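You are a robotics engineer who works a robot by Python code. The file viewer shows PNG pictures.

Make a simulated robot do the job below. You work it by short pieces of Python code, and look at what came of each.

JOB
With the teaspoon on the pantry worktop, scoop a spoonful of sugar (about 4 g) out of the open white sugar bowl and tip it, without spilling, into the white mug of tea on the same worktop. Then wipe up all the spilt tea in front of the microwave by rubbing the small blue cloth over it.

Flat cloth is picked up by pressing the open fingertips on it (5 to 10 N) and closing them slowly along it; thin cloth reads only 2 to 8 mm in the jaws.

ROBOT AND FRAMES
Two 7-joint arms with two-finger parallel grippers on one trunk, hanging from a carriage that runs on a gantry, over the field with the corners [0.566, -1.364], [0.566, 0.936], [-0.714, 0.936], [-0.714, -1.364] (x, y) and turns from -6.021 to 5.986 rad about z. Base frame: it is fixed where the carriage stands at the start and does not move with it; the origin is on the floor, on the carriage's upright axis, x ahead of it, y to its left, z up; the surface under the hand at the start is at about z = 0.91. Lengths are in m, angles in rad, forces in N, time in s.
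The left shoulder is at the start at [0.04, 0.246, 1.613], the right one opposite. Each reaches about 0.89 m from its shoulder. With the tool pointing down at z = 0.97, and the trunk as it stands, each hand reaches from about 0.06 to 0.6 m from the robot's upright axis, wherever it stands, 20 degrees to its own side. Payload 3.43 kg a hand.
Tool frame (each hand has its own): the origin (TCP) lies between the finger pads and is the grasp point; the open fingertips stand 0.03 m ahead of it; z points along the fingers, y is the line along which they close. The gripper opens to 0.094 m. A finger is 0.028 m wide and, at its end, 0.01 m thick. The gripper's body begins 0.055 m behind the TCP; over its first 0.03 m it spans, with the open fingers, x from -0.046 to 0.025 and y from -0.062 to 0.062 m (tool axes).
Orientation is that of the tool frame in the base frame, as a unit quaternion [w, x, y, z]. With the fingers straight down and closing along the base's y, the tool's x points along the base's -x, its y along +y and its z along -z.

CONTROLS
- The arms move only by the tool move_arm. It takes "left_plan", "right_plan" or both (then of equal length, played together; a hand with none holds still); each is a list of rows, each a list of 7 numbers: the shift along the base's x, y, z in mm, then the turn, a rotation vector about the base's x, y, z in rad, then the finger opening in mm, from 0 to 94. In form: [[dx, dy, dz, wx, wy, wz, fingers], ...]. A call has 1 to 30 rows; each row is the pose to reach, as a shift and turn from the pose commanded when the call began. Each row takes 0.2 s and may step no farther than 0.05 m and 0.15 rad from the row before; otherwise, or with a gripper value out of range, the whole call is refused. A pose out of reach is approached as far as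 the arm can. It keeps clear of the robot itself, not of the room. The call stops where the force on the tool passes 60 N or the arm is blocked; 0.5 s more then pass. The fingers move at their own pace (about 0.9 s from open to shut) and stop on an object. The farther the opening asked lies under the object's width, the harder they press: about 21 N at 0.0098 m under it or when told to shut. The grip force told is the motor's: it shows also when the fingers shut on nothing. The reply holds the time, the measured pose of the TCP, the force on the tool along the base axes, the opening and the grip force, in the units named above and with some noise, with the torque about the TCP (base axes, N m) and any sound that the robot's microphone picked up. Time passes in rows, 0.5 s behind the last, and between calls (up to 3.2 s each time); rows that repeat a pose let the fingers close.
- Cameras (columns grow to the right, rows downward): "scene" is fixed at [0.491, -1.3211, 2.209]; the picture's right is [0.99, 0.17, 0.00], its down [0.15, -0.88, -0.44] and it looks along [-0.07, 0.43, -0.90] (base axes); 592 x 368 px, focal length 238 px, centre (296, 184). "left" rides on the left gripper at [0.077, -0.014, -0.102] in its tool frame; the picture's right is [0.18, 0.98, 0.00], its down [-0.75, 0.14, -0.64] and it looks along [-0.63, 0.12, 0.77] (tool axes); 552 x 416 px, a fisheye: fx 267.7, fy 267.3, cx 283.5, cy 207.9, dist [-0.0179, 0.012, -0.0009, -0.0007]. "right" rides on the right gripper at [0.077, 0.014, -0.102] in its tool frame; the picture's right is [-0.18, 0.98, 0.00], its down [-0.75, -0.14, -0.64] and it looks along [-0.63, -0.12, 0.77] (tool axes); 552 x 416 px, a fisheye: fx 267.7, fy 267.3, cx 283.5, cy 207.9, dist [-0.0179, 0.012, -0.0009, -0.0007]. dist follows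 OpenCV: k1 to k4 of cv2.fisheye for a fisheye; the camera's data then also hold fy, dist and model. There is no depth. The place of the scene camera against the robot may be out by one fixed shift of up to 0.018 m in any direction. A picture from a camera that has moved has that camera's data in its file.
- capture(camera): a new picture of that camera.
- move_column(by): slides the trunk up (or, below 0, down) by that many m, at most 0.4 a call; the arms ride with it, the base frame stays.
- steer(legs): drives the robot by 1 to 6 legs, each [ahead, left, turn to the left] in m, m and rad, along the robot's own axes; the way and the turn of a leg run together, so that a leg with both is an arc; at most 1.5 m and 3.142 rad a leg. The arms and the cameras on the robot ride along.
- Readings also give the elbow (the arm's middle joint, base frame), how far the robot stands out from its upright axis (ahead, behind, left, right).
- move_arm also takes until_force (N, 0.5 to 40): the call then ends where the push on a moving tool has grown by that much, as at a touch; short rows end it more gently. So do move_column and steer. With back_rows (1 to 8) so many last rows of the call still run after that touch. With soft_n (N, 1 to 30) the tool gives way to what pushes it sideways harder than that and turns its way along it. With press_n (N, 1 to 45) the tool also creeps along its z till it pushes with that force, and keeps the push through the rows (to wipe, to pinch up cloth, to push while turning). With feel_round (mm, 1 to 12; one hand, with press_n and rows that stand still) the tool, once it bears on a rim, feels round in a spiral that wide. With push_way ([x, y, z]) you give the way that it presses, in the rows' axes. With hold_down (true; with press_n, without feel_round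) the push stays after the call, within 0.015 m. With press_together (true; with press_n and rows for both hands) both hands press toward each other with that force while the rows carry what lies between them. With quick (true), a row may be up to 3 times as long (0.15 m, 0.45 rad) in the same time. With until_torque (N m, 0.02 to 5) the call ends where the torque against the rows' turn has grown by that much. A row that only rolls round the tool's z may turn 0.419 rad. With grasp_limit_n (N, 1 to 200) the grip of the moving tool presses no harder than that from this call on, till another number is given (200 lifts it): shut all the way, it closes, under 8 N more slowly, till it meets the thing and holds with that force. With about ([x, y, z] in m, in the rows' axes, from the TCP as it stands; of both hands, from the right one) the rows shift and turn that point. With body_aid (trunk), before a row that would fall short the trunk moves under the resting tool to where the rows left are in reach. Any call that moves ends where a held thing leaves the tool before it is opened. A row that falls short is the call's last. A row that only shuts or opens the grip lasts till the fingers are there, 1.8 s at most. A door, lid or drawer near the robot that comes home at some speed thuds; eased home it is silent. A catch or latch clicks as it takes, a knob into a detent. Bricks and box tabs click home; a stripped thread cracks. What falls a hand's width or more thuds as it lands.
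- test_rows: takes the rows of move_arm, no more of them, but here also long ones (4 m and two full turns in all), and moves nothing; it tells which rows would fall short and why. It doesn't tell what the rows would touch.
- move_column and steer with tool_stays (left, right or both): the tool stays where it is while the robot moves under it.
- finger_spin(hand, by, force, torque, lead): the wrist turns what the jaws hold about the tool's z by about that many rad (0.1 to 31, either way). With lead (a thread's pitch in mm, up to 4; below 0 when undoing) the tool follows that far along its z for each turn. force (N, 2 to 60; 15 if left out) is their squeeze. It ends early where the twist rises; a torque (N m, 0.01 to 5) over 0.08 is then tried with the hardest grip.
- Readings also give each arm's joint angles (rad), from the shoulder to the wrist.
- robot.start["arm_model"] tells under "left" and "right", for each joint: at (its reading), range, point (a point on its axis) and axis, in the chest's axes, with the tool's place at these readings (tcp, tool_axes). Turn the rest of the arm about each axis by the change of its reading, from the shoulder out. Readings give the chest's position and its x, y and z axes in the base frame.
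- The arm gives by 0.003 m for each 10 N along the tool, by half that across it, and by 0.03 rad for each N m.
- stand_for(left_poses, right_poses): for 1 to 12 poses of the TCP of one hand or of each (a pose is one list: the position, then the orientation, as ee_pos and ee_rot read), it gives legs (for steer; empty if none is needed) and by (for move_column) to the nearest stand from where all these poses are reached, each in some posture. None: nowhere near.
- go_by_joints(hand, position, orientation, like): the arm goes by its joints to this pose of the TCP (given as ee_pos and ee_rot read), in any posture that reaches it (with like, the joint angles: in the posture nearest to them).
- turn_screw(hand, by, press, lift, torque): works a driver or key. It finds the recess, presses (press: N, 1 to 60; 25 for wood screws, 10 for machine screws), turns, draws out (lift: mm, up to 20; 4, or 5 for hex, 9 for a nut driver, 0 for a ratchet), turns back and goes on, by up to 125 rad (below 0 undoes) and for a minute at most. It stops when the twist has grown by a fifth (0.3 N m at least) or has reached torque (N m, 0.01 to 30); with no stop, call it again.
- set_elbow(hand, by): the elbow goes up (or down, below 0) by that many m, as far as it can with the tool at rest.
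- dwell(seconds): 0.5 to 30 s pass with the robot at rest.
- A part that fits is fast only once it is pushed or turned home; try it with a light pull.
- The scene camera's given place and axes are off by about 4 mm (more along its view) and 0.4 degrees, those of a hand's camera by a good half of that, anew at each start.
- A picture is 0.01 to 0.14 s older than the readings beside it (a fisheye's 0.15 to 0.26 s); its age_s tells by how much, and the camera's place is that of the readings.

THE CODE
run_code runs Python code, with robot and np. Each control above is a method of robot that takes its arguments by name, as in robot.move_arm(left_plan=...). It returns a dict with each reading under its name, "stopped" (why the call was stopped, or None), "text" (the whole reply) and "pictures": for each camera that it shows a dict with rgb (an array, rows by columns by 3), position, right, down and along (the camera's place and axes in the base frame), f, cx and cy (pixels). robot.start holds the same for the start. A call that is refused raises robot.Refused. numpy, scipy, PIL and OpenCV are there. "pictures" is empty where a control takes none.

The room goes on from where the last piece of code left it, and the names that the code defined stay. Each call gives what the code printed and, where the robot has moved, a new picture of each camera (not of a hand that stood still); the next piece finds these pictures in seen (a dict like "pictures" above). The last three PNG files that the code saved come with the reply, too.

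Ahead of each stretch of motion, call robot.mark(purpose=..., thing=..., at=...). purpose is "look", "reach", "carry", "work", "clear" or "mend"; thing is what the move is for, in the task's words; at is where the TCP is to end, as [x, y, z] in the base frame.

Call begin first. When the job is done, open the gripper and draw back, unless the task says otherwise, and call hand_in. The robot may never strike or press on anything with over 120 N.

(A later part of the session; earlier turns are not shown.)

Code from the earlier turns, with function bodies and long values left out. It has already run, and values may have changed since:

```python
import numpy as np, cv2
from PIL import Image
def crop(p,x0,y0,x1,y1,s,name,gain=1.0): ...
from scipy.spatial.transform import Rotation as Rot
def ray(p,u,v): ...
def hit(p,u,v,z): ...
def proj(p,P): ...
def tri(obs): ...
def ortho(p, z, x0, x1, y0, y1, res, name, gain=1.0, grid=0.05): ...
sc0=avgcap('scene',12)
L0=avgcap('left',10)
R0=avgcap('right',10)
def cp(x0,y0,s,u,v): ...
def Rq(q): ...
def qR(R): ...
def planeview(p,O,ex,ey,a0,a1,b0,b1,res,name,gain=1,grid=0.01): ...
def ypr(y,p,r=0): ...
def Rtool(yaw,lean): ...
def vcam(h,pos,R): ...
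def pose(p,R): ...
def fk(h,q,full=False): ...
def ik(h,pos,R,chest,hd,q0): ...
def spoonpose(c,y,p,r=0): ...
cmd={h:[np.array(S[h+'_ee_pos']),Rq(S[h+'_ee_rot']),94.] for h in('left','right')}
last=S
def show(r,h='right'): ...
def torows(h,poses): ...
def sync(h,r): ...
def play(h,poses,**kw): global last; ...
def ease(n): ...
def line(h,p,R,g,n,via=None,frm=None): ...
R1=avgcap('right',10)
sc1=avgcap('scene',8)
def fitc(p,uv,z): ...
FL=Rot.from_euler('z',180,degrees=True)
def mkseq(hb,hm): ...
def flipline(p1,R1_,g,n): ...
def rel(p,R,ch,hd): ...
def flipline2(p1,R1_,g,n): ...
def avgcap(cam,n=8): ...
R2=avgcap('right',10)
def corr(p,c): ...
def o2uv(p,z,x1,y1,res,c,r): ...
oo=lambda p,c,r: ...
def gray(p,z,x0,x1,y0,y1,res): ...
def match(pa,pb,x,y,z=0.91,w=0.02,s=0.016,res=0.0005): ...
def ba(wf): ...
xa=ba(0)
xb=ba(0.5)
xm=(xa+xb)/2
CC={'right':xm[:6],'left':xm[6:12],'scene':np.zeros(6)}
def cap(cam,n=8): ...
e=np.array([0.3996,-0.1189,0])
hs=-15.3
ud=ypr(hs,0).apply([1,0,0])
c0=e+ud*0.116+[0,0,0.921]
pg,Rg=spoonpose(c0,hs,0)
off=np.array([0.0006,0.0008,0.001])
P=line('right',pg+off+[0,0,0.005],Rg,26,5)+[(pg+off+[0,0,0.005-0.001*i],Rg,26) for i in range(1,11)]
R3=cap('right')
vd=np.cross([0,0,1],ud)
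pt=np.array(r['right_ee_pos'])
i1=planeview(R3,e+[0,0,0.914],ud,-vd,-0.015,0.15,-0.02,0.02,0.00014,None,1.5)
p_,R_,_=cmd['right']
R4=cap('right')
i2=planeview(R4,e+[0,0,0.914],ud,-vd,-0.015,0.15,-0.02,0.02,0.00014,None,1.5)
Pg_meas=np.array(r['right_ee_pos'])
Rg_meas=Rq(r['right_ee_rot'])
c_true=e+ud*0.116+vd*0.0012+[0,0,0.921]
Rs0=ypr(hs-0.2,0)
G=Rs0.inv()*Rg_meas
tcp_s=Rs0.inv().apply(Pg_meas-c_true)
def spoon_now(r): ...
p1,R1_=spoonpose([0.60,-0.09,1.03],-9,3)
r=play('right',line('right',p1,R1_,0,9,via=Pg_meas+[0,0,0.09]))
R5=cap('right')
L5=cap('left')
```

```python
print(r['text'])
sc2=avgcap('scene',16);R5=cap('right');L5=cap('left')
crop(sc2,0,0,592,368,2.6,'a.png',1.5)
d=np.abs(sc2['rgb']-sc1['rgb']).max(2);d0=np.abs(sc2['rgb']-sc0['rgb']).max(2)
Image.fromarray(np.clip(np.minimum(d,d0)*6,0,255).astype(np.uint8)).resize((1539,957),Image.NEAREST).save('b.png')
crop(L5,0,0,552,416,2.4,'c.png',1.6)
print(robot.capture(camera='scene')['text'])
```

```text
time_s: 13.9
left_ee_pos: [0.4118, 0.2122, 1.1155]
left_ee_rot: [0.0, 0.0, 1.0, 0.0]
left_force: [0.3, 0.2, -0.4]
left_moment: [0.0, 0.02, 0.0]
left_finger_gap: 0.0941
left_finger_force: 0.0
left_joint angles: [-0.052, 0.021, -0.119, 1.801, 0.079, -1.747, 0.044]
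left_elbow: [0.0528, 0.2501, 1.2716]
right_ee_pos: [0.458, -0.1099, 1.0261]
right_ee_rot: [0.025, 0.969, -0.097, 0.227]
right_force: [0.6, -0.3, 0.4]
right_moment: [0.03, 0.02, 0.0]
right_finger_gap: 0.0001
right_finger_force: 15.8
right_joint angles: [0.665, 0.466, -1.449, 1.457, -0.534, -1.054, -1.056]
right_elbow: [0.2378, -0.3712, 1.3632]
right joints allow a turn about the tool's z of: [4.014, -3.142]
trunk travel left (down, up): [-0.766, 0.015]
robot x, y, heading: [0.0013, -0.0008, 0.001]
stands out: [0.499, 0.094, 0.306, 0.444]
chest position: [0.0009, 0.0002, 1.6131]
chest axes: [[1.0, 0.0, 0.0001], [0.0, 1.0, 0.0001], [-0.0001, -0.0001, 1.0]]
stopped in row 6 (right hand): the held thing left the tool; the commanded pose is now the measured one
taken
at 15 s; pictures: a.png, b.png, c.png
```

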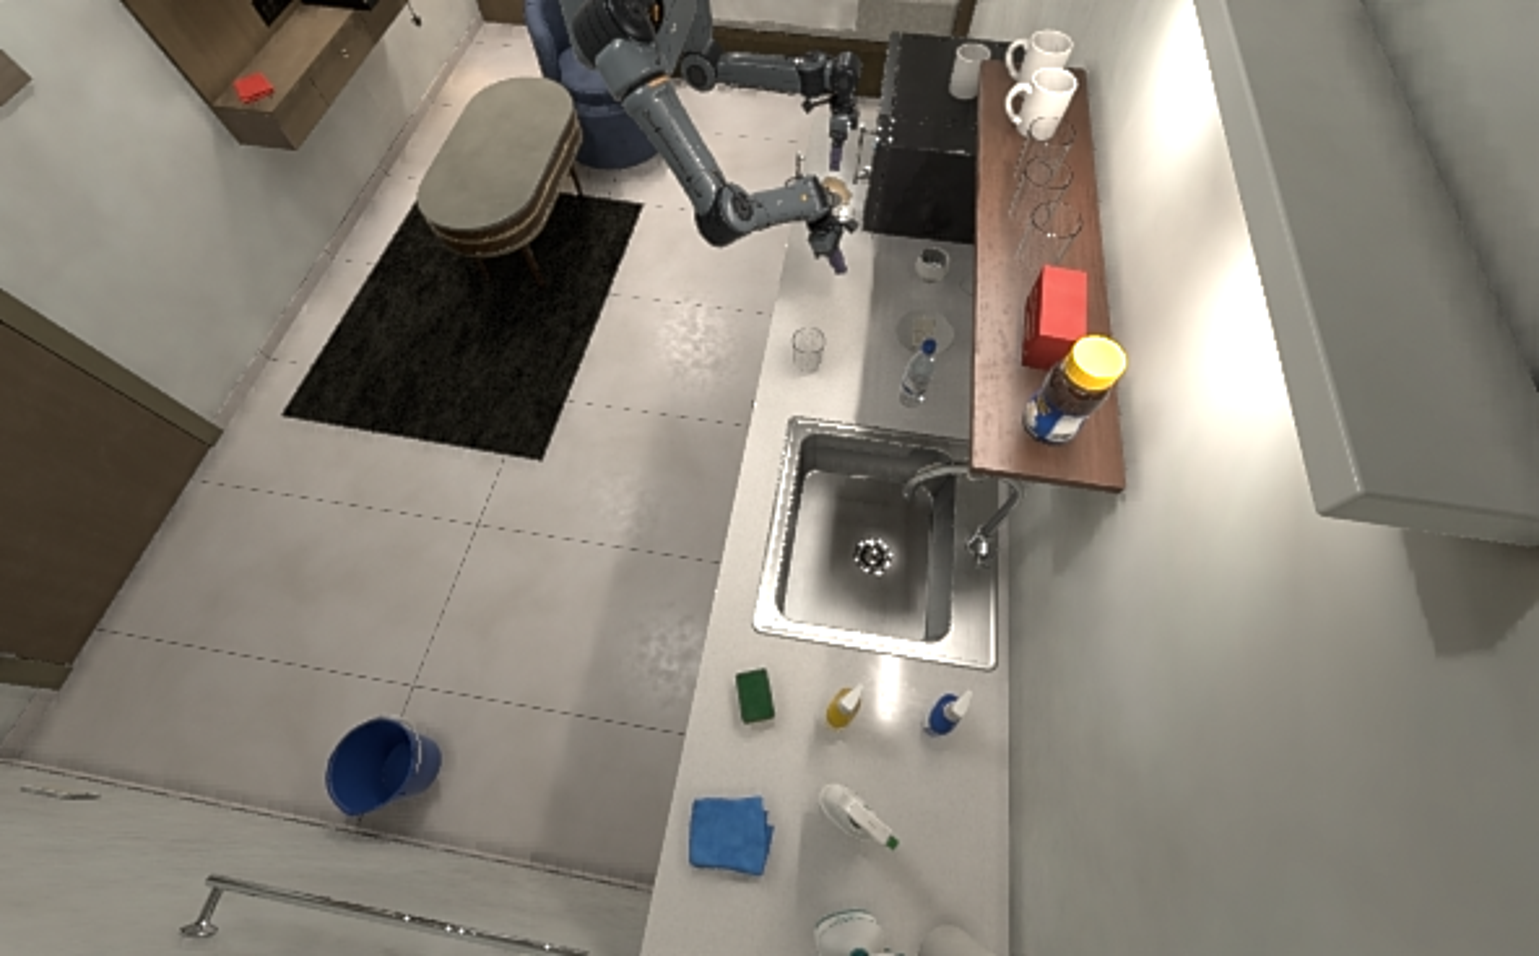

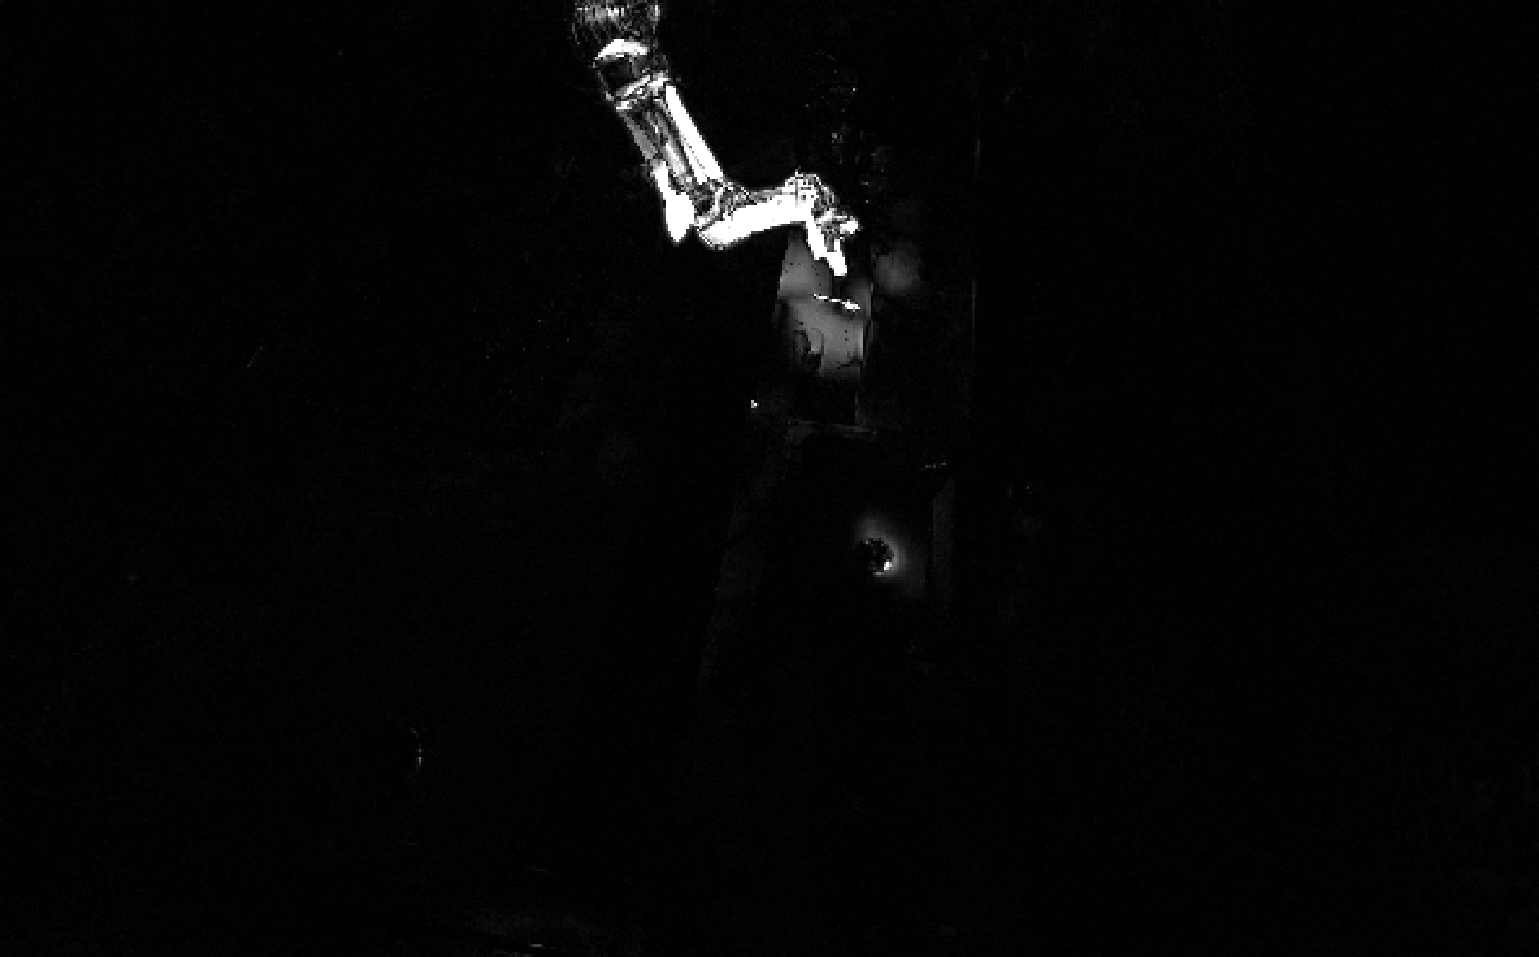

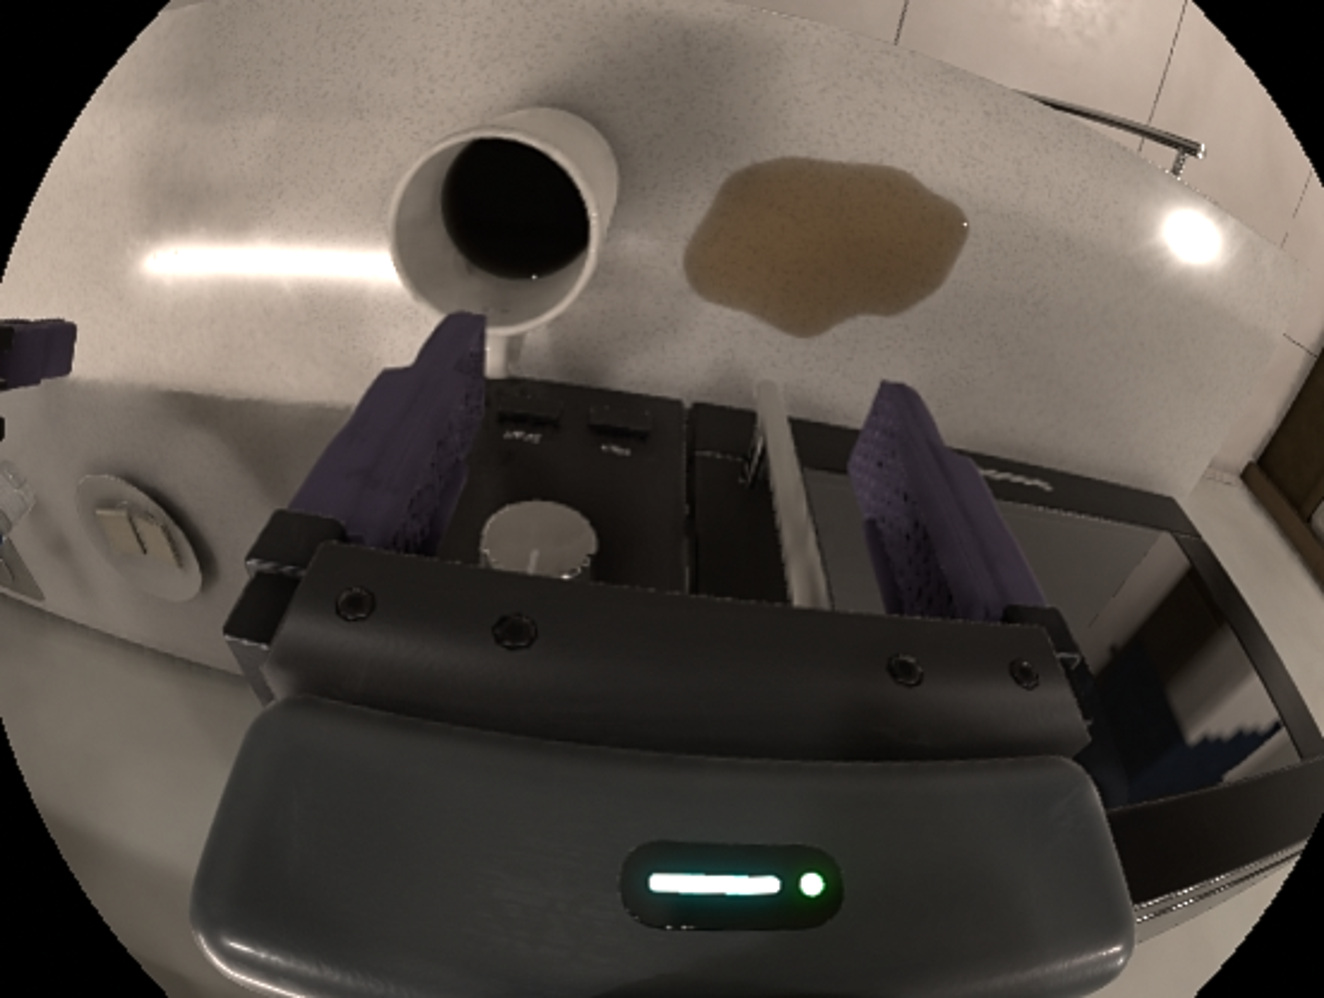

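```python
def cr(p,x0,y0,x1,y1,s,g=1.5):
    return np.array(Image.fromarray(np.clip(np.asarray(p['rgb'],float)*g,0,255).astype(np.uint8)).crop((x0,y0,x1,y1)).resize((int((x1-x0)*s),int((y1-y0)*s)),Image.BICUBIC))
Image.fromarray(np.hstack([cr(sc1,275,135,305,175,20),cr(sc2,275,135,305,175,20)])).save('a.png')
print(hit(sc2,289.5,154.8,0.005),hit(sc2,289.5,154.8,0.8),hit(sc2,289.5,154.8,0.91))
print(proj(R5,hit(sc2,289.5,154.8,0.005)),proj(L5,hit(sc2,289.5,154.8,0.005)))
Image.fromarray(np.hstack([cr(sc1,320,195,355,232,16),cr(sc2,320,195,355,232,16)])).save('b.png')
crop(R5,420,190,552,416,4,'c.png',1.8)
for yaw in (0,180):
  for lean in (0,20):
    print(robot.stand_for(right_poses=[pose([0.2,0.1,0.032],Rtool(0,lean)*Rot.from_euler('z',yaw,degrees=True))])['text'])
```

```text
[0.1805 0.0863 0.005 ] [ 0.2925 -0.4213  0.8   ] [ 0.308  -0.4916  0.91  ]
[282.6398 225.0592] [263.7234 -14.0561]
legs: None
by: None
legs: None
by: None
legs: None
by: None
legs: None
by: None
at 15 s; pictures: scene, a.png, b.png, c.png
```

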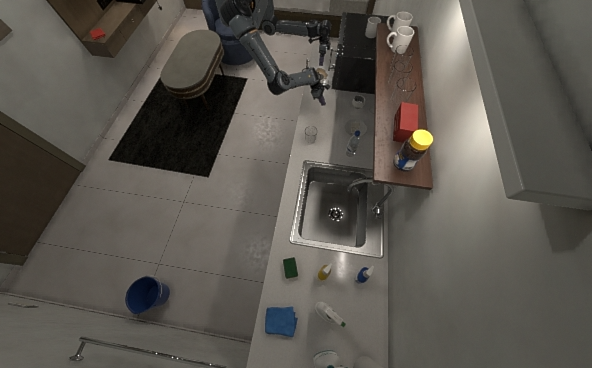

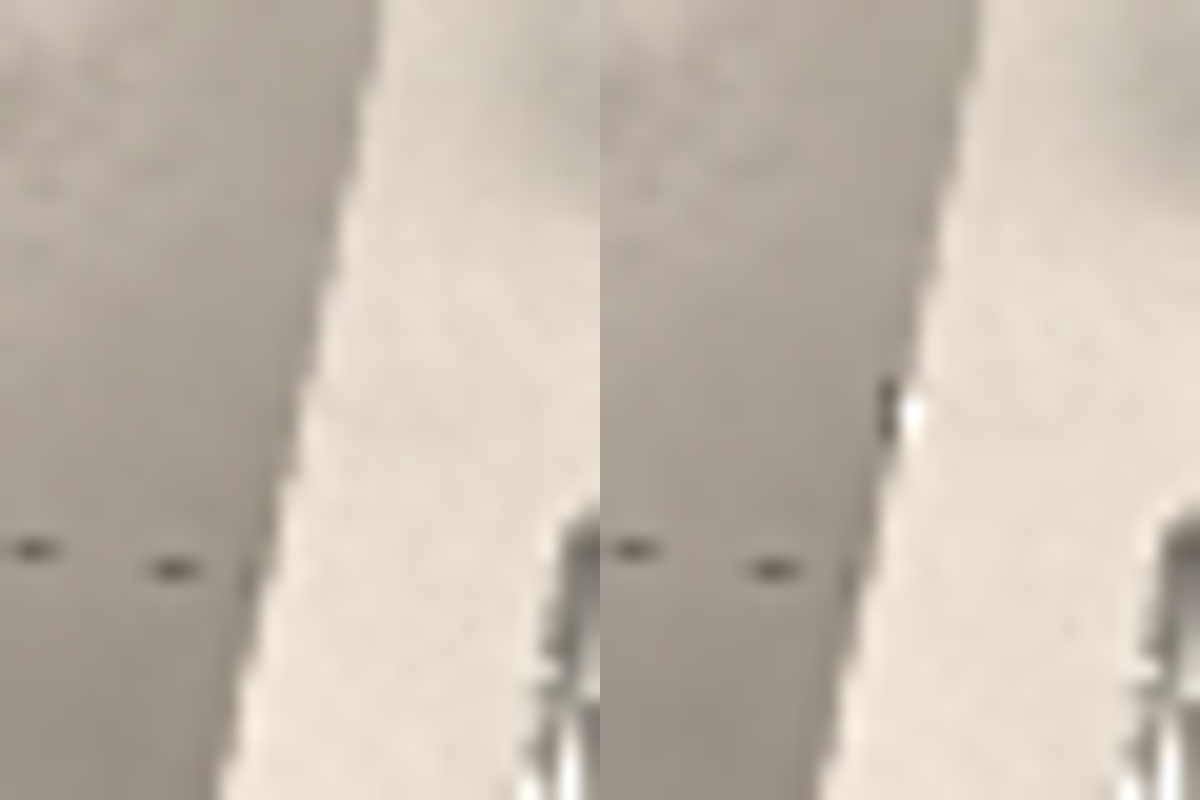

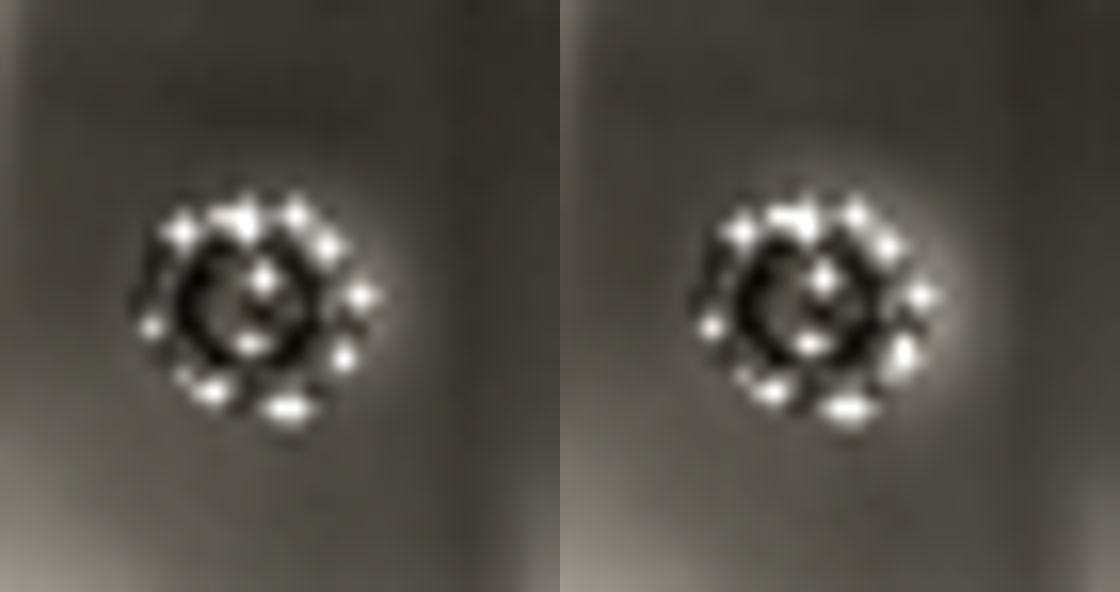

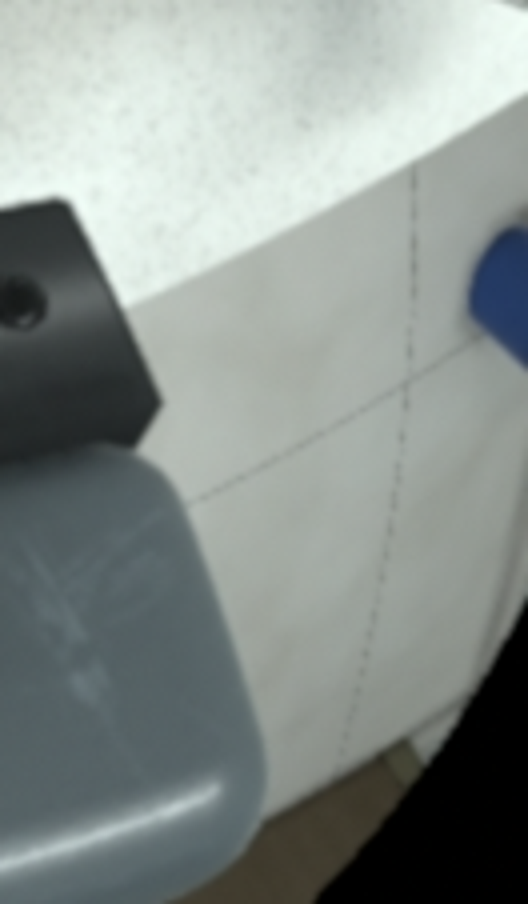

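```python
ortho(sc2,0.0,-1.6,0.5,-1.4,2.2,0.003,'a.png',1.5,0.2)
for n,(u,v),z in (('table near-right',(530,215),0.45),('table right',(575,110),0.45),('table leg',(542,285),0),('table leg2',(580,198),0),('chair base',(620,168),0),('chair seat',(600,92),0.45),('bucket',(440,760),0.0),('handle',(800,157),0.78)):
    print(n,hit(sc2,u/2.6,v/2.6,z))
cmd['right'][2]=0
for rp in ([0.2,-0.3],[0.25,-0.28],[0.15,-0.33]):
  for dz in (0.72,0.75):
    PP=[(np.array([0.25,-0.25,1.05]),Rtool(-90,0)*FL,40),(np.array([*rp,0.03+dz]),Rtool(-90,0)*FL,40)]
    print(rp,dz,robot.test_rows(right_plan=torows('right',PP))['text'])
PP=[(np.array([0.25,-0.25,1.05]),Rtool(-90,0)*FL,40),(np.array([0.2,-0.28,0.03]),Rtool(-90,0)*FL,40)]
print(robot.test_rows(right_plan=torows('right',PP))['text'])
for z in (0.6,0.4,0.3,0.2,0.1): print(z,robot.stand_for(right_poses=[pose([0.15,-0.2,z],Rtool(0,0))])['text'])
```

```text
table near-right [-0.7931  0.5275  0.45  ]
table right [-0.8162  1.1934  0.45  ]
table leg [-0.9113  0.5672  0.    ]
table leg2 [-0.9109  1.1601  0.    ]
chair base [-0.771   1.4134  0.    ]
chair seat [-0.743   1.3368  0.45  ]
bucket [-0.5751 -1.4338  0.    ]
handle [0.2711 0.6057 0.78  ]
[0.2, -0.3] 0.72 every row is in reach
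[0.2, -0.3] 0.75 every row is in reach
[0.25, -0.28] 0.72 every row is in reach
[0.25, -0.28] 0.75 every row is in reach
[0.15, -0.33] 0.72 every row is in reach
[0.15, -0.33] 0.75 every row is in reach
right hand would fall short: row 2 (row 2: the arm is stretched; short by 0.718 m and 0.0 rad; the last pose is in reach with the trunk moved by -0.75 m; with body_aid the robot looks for a place from which the rows are in reach)
0.6 legs: []
by: -0.3
0.4 legs: []
by: -0.5
0.3 legs: []
by: -0.6
0.2 legs: []
by: -0.7
0.1 legs: []
by: -0.7
at 15 s; pictures: scene, a.png
```

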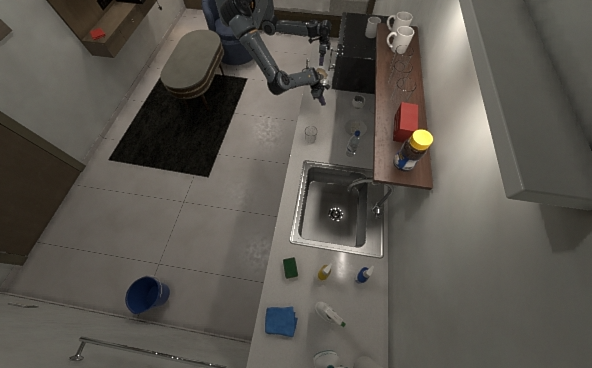

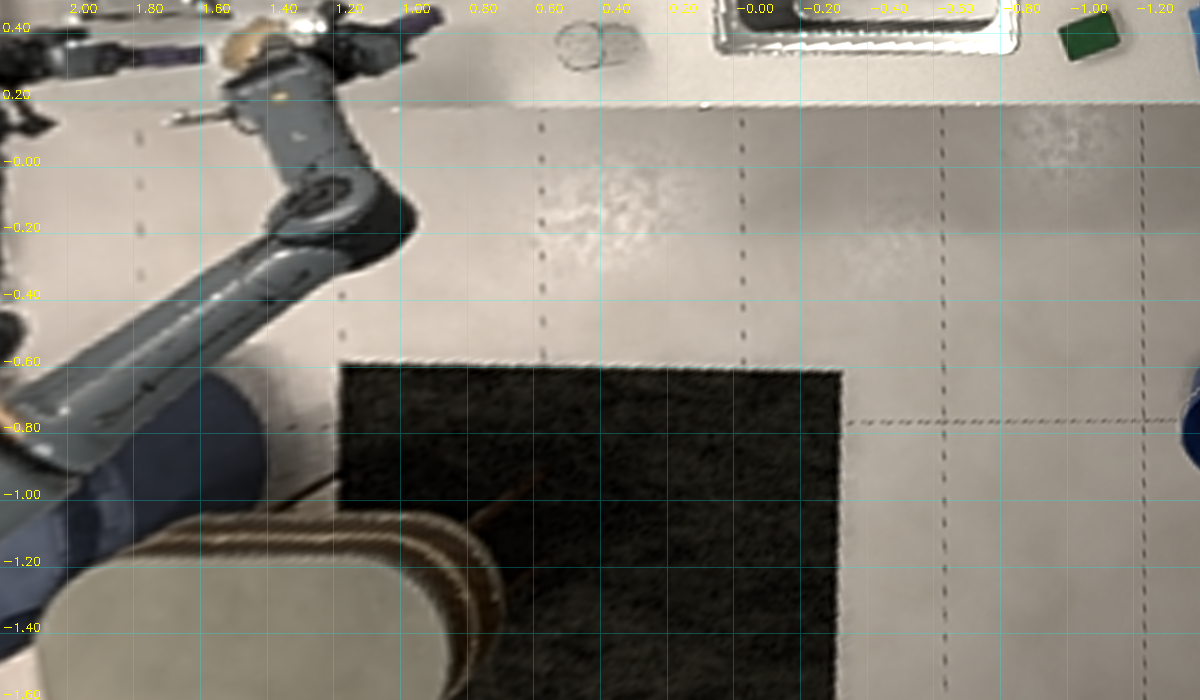

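```python
def leg(cur,tgt):
    th=tgt[2]-cur[2];c,s=np.cos(cur[2]),np.sin(cur[2]);d=np.array([[c,s],[-s,c]])@(np.array(tgt[:2])-cur[:2])
    if abs(th)>1e-4:
        V=np.array([[np.sin(th),-(1-np.cos(th))],[1-np.cos(th),np.sin(th)]])/th;d=np.linalg.solve(V,d)
    return [float(d[0]),float(d[1]),float(th)]
def after(r):
    global last;last=r
    for h in('left','right'):sync(h,r)
    show(r,'right');print('left',r['left_ee_pos'],r['left_elbow'],'base',r['robot x, y, heading'],'out',r['stands out'],'trunk',r['trunk travel left (down, up)']);return r
P=line('right',[0.28,-0.23,1.05],Rtool(-20,20)*FL,36,8)
t=robot.test_rows(right_plan=torows('right',P))['text'];print(t)
if 'every row' in t:
    robot.mark(purpose='mend',thing='fallen teaspoon',at=[0.2,0.09,0.035])
    r=play('right',P)
    r=after(robot.steer(legs=[leg(np.array(r['robot x, y, heading']),[-0.21,-0.01,1.0])]))
    R6=cap('right');crop(R6,0,0,552,416,2.4,'a.png',1.4)
    ortho(R6,0.005,0.0,0.4,-0.15,0.35,0.0005,'b.png',1.4)
```

```text
every row is in reach
t 17.2 stop None pos [ 0.2795 -0.2294  1.0504] ypr [159.9  19.9  -0.1] F [0.6, 0.4, -0.5] M [-0.05, 0.04, -0.01] gap 0.0361 0.0 q [0.461, 0.944, -1.503, 2.009, -0.456, -1.148, -0.88] elb [0.1427, -0.5043, 1.4147] chest [0.0009, 0.0003, 1.6131]
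t 20.2 stop None pos [0.1362 0.1042 1.0511] ypr [-142.9   19.9   -0. ] F [-0.7, -0.3, 0.5] M [0.0, 0.01, 0.0] gap 0.0361 0.0 q [0.459, 0.944, -1.503, 2.009, -0.457, -1.15, -0.88] elb [0.2897, -0.1589, 1.4134] chest [-0.2076, -0.0072, 1.6132]
left [-0.163, 0.4537, 1.1155] [-0.3885, 0.1719, 1.2731] base [-0.2114, -0.0048, 1.0] out [0.458, 0.094, 0.306, 0.572] trunk [-0.766, 0.015]
at 20 s; pictures: scene, right, left, a.png, b.png
```

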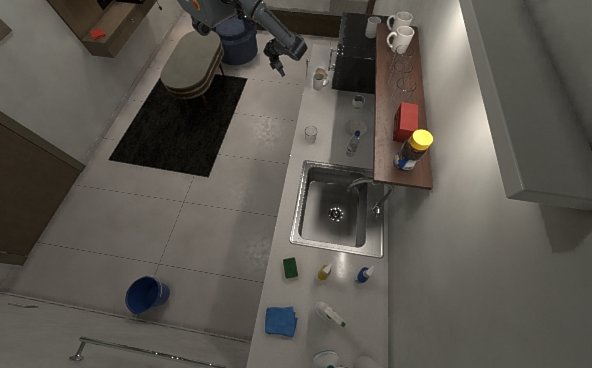

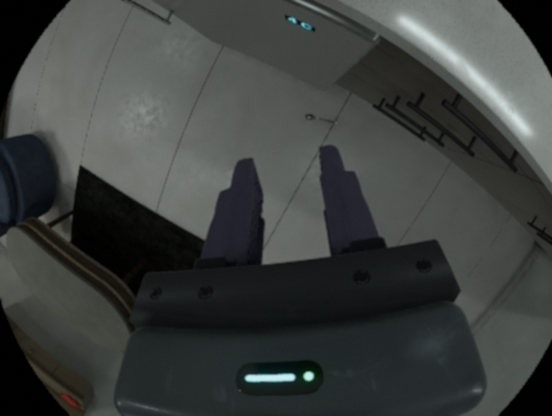

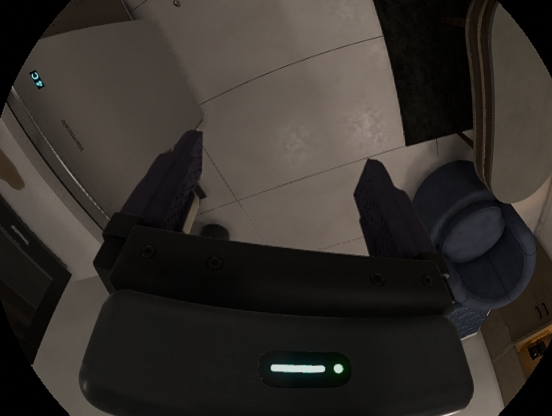

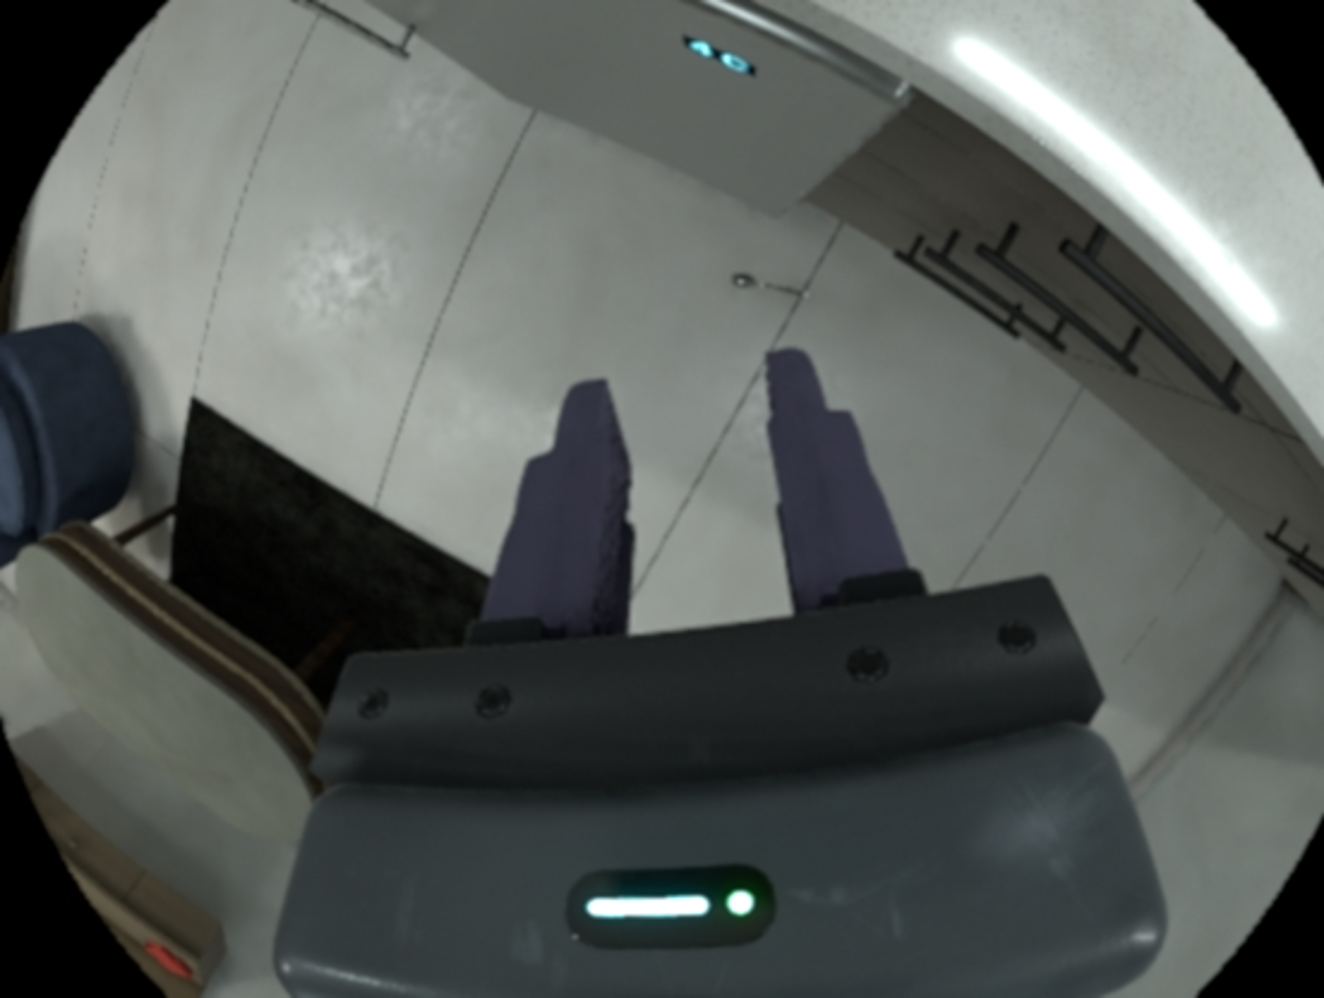

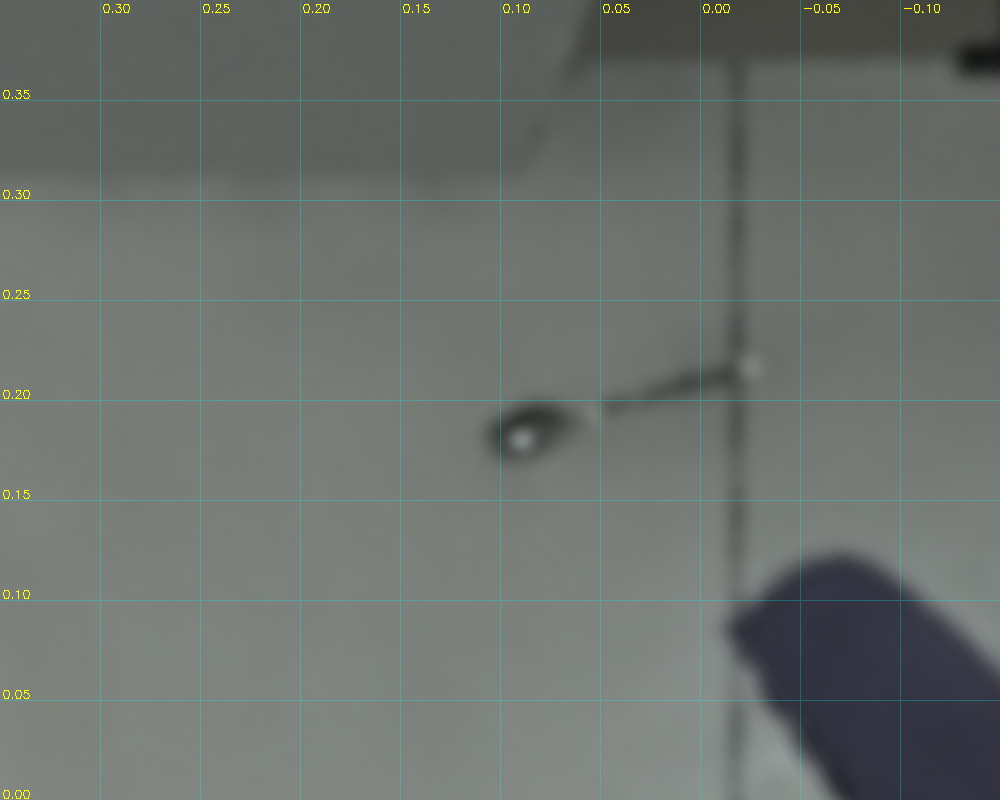

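```python
P=line('right',[0.15,0.03,0.88],Rtool(105,12)*FL,32,11)
print(robot.test_rows(right_plan=torows('right',P+[(np.array([0.204,0.022,0.78]),Rtool(105,5)*FL,30)]))['text'])
t=robot.test_rows(right_plan=torows('right',P))['text'];print(t)
L6=cap('left');crop(L6,0,0,552,416,2.4,'c.png',2.2)
print('left things',hit(L6,213,232,0.0),hit(L6,213,232,0.3))
if 'every row' in t:
    r=play('right',P);print(r['stands out'])
    R7=cap('right');crop(R7,0,0,552,416,2.4,'a.png',1.4)
    ortho(R7,0.005,0.1,0.35,-0.1,0.2,0.0003,'b.png',1.4)
```

```text
every row is in reach
every row is in reach
left things [0.7103 1.3457 0.    ] [0.4876 1.1091 0.3   ]
t 22.9 stop None pos [0.1499 0.0304 0.8792] ypr [-75.   11.8   0.1] F [-0.7, -0.2, 0.4] M [-0.01, -0.02, 0.01] gap 0.033 0.1 q [0.613, 0.78, -2.066, 1.405, -0.054, -0.38, -2.018] elb [0.2782, -0.1091, 1.394] chest [-0.2077, -0.0073, 1.6132]
[0.458, 0.094, 0.306, 0.546]
at 23 s; pictures: scene, right, c.png, a.png, b.png
```

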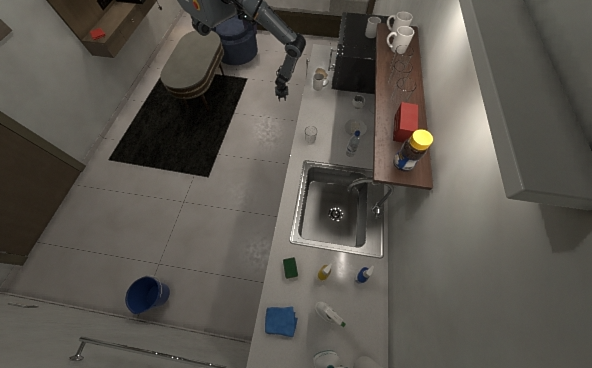

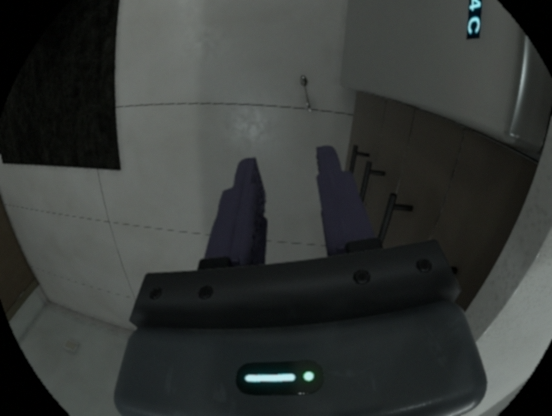

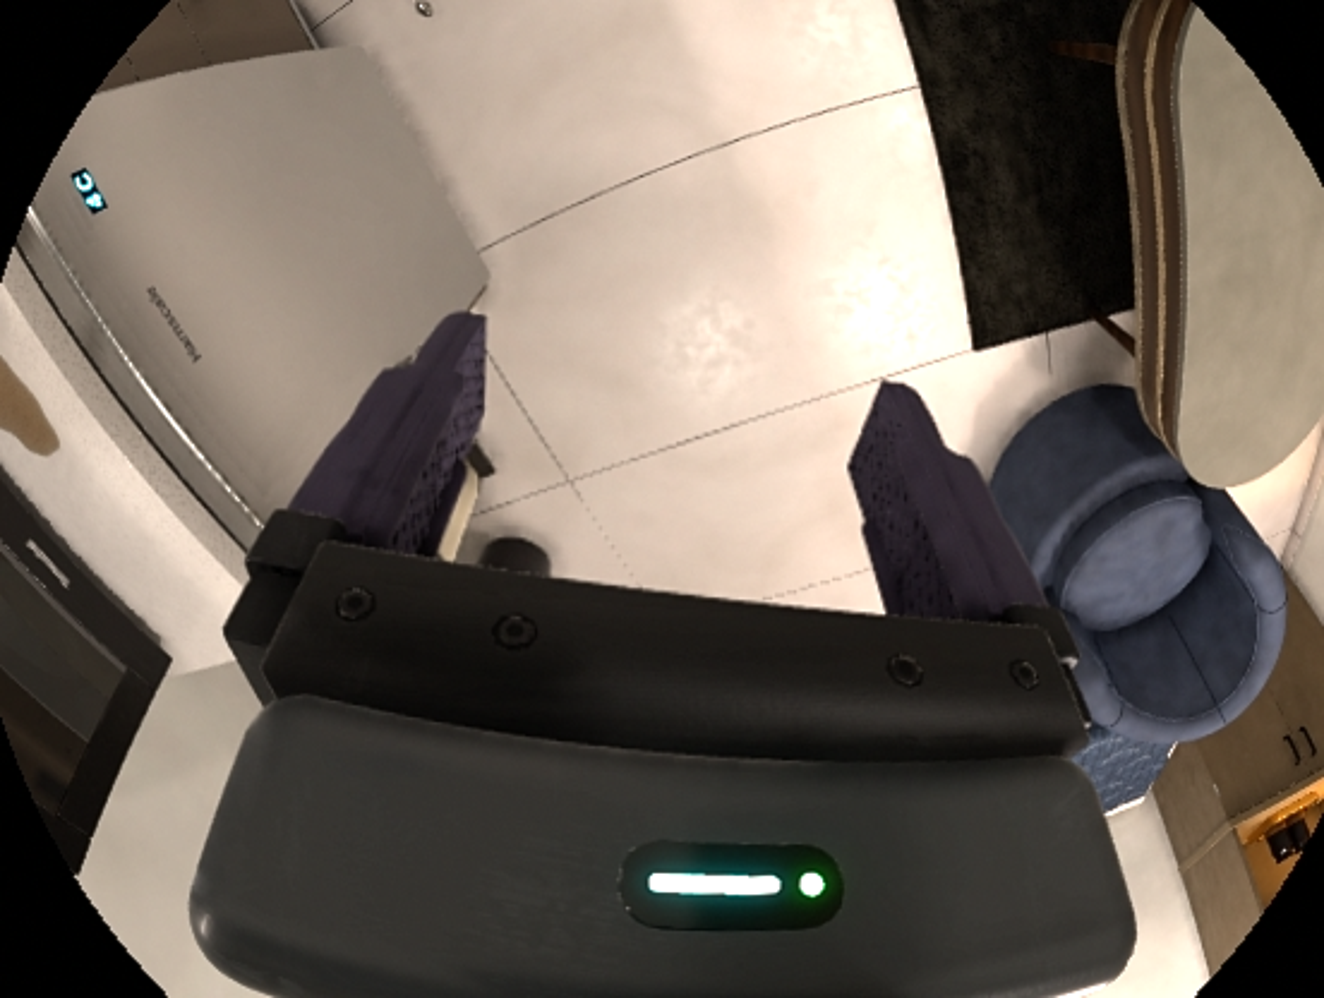

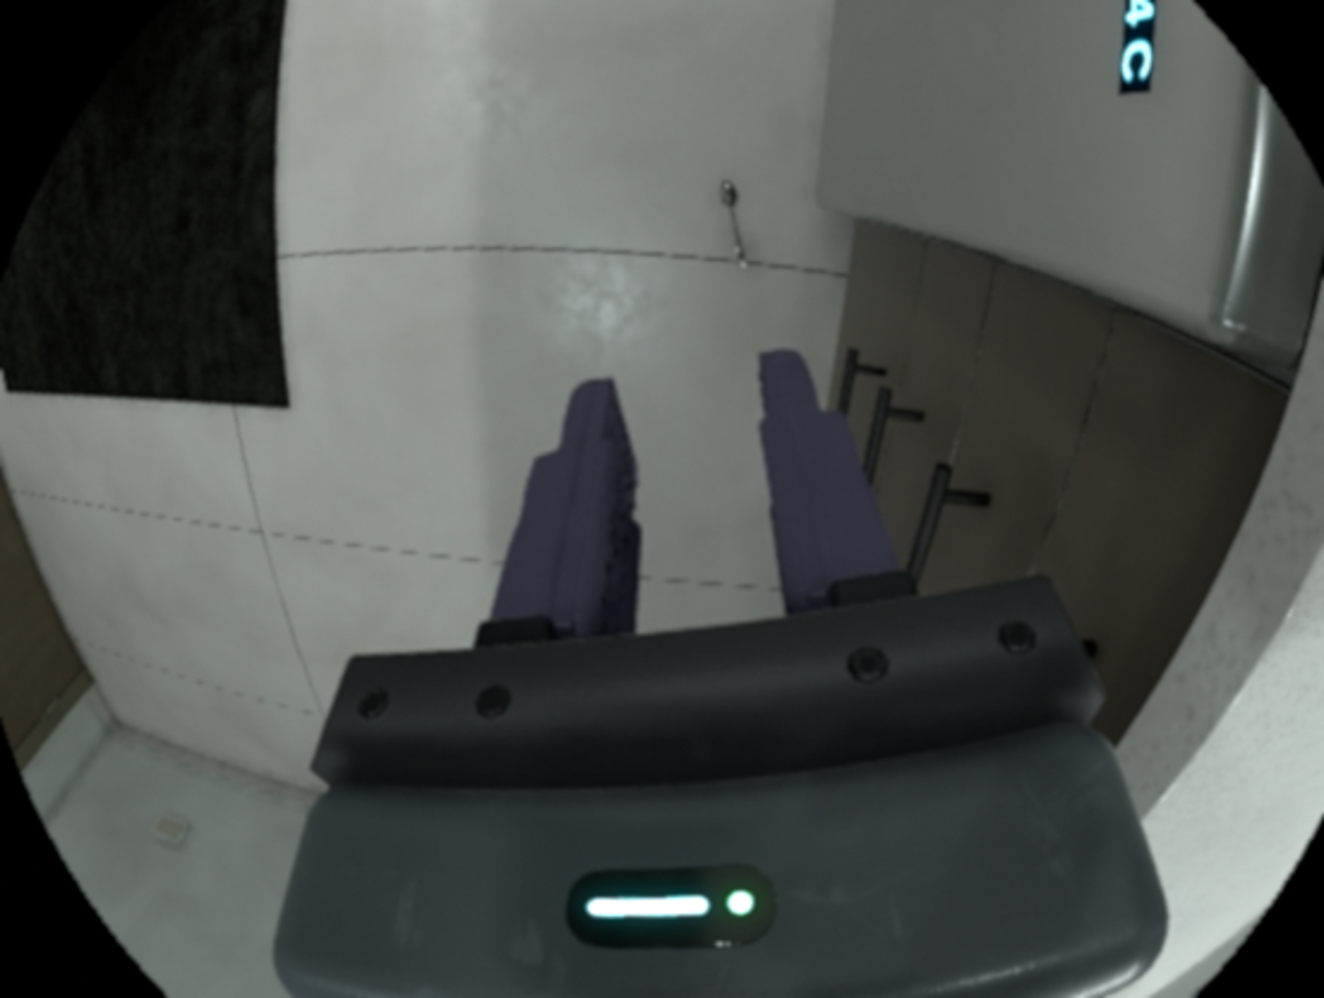

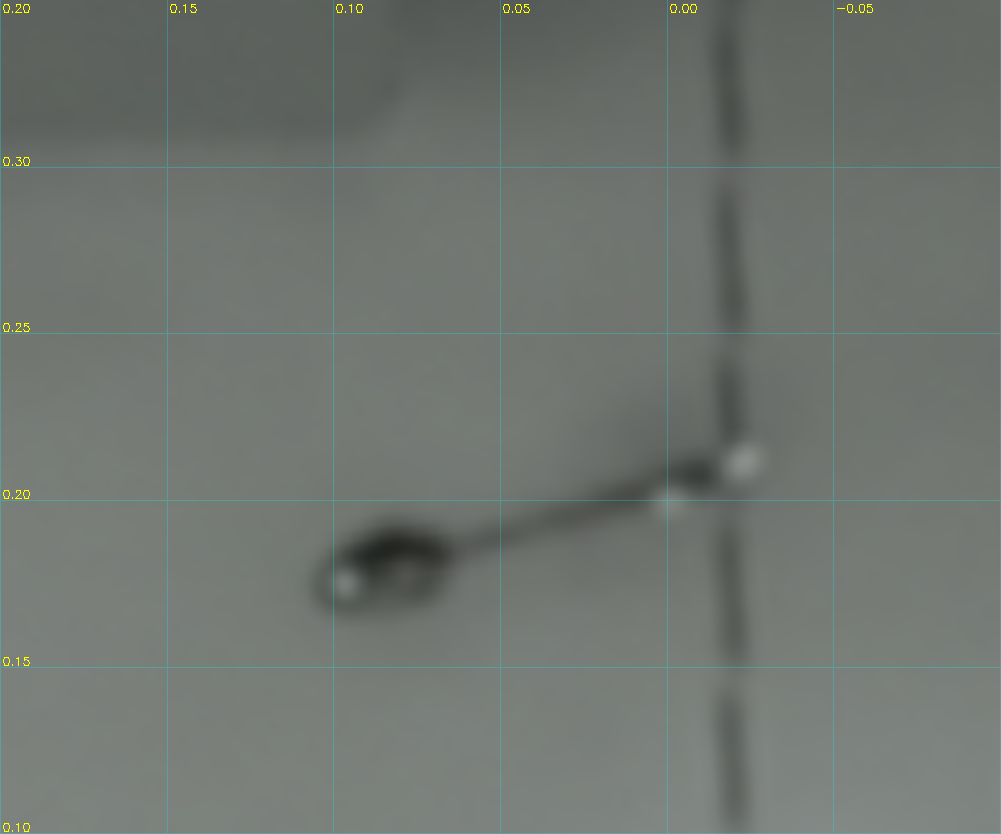

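```python
print('fridge handle',tri([(R7,1232/2.4,326/2.4),(R6,900/2.4,96/2.4)]))
print('drawer handles',tri([(R7,853/2.4,350/2.4),(R6,897/2.4,253/2.4)]),tri([(R7,944/2.4,466/2.4),(R6,979/2.4,248/2.4)]))
P=line('right',[0.16,0.02,0.785],Rtool(105,8)*FL,32,5)
r=play('right',P)
if r['right_elbow'][0]>0.2:
    r=after(robot.set_elbow(hand='right',by=-0.03))
print(r['stands out'],r['trunk travel left (down, up)'])
```

```text
fridge handle (array([0.3105, 0.0869, 0.8396]), [array([ 0. , -0.2]), array([0.1, 0. ])])
drawer handles (array([ 0.3125, -0.0577,  0.3547]), [array([-0. ,  0.1]), array([-0.1, -0.1])]) (array([ 0.3077, -0.0528,  0.6496]), [array([-0.,  0.]), array([-0., -0.])])
t 24.4 stop None pos [0.1596 0.0189 0.7848] ypr [-74.9   8.   -0.2] F [-0.2, 0.3, -0.4] M [-0.01, 0.03, -0.02] gap 0.033 0.1 q [0.452, 0.496, -2.04, 0.843, -0.073, -0.152, -1.969] elb [0.2004, -0.0757, 1.3229] chest [-0.2077, -0.0073, 1.6132]
t 26.4 stop None pos [0.1606 0.018  0.7864] ypr [-74.9   8.   -0.2] F [0.4, 0.5, -0.4] M [-0.05, 0.0, 0.01] gap 0.033 0.0 q [0.042, 0.478, -0.962, 0.819, -0.29, -0.288, -2.843] elb [0.1496, -0.1529, 1.302] chest [-0.2077, -0.0072, 1.6134]
left [-0.1631, 0.4536, 1.1155] [-0.3878, 0.1746, 1.2752] base [-0.2116, -0.0049, 1.0] out [0.458, 0.094, 0.306, 0.457] trunk [-0.766, 0.015]
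[0.458, 0.094, 0.306, 0.457] [-0.766, 0.015]
at 26 s; pictures: scene, right
```

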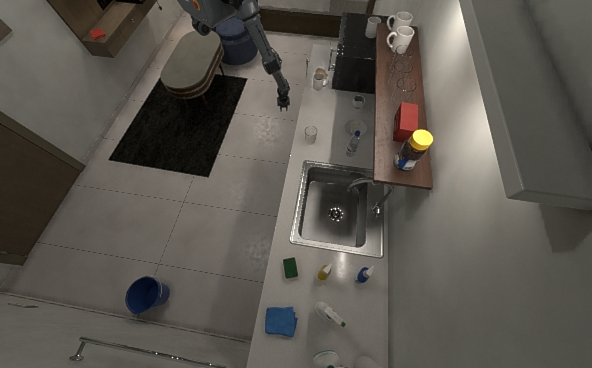

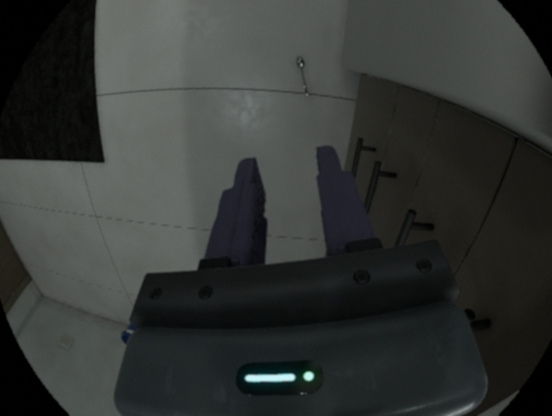

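```python
r=after(robot.move_column(by=-0.4))
if not r['stopped']:
    r=after(robot.move_column(by=-0.28))
R8=cap('right');crop(R8,0,0,552,416,2.4,'a.png',1.4)
ortho(R8,0.005,0.13,0.27,-0.05,0.13,0.00016,'b.png',1.4,0.01)
```

```text
t 31.9 stop None pos [0.1599 0.0187 0.3846] ypr [-74.9   8.   -0.2] F [0.0, -0.4, 0.0] M [-0.01, 0.0, -0.01] gap 0.033 0.1 q [0.037, 0.476, -0.948, 0.822, -0.291, -0.291, -2.854] elb [0.148, -0.1531, 0.8997] chest [-0.2082, -0.0084, 1.214]
left [-0.1632, 0.4546, 0.7168] [-0.3888, 0.1744, 0.8735] base [-0.2116, -0.0049, 1.0] out [0.458, 0.094, 0.306, 0.457] trunk [-0.366, 0.415]
t 35.9 stop None pos [0.1611 0.0191 0.1045] ypr [-74.9   8.   -0.2] F [0.1, 0.6, -0.1] M [-0.01, -0.01, -0.01] gap 0.033 0.0 q [0.037, 0.475, -0.944, 0.82, -0.293, -0.291, -2.857] elb [0.1472, -0.1549, 0.6235] chest [-0.2094, -0.0075, 0.9338]
left [-0.1638, 0.4533, 0.4365] [-0.3892, 0.1742, 0.5942] base [-0.2116, -0.0049, 1.0] out [0.458, 0.094, 0.307, 0.456] trunk [-0.086, 0.695]
at 36 s; pictures: scene, right, left, a.png, b.png
```

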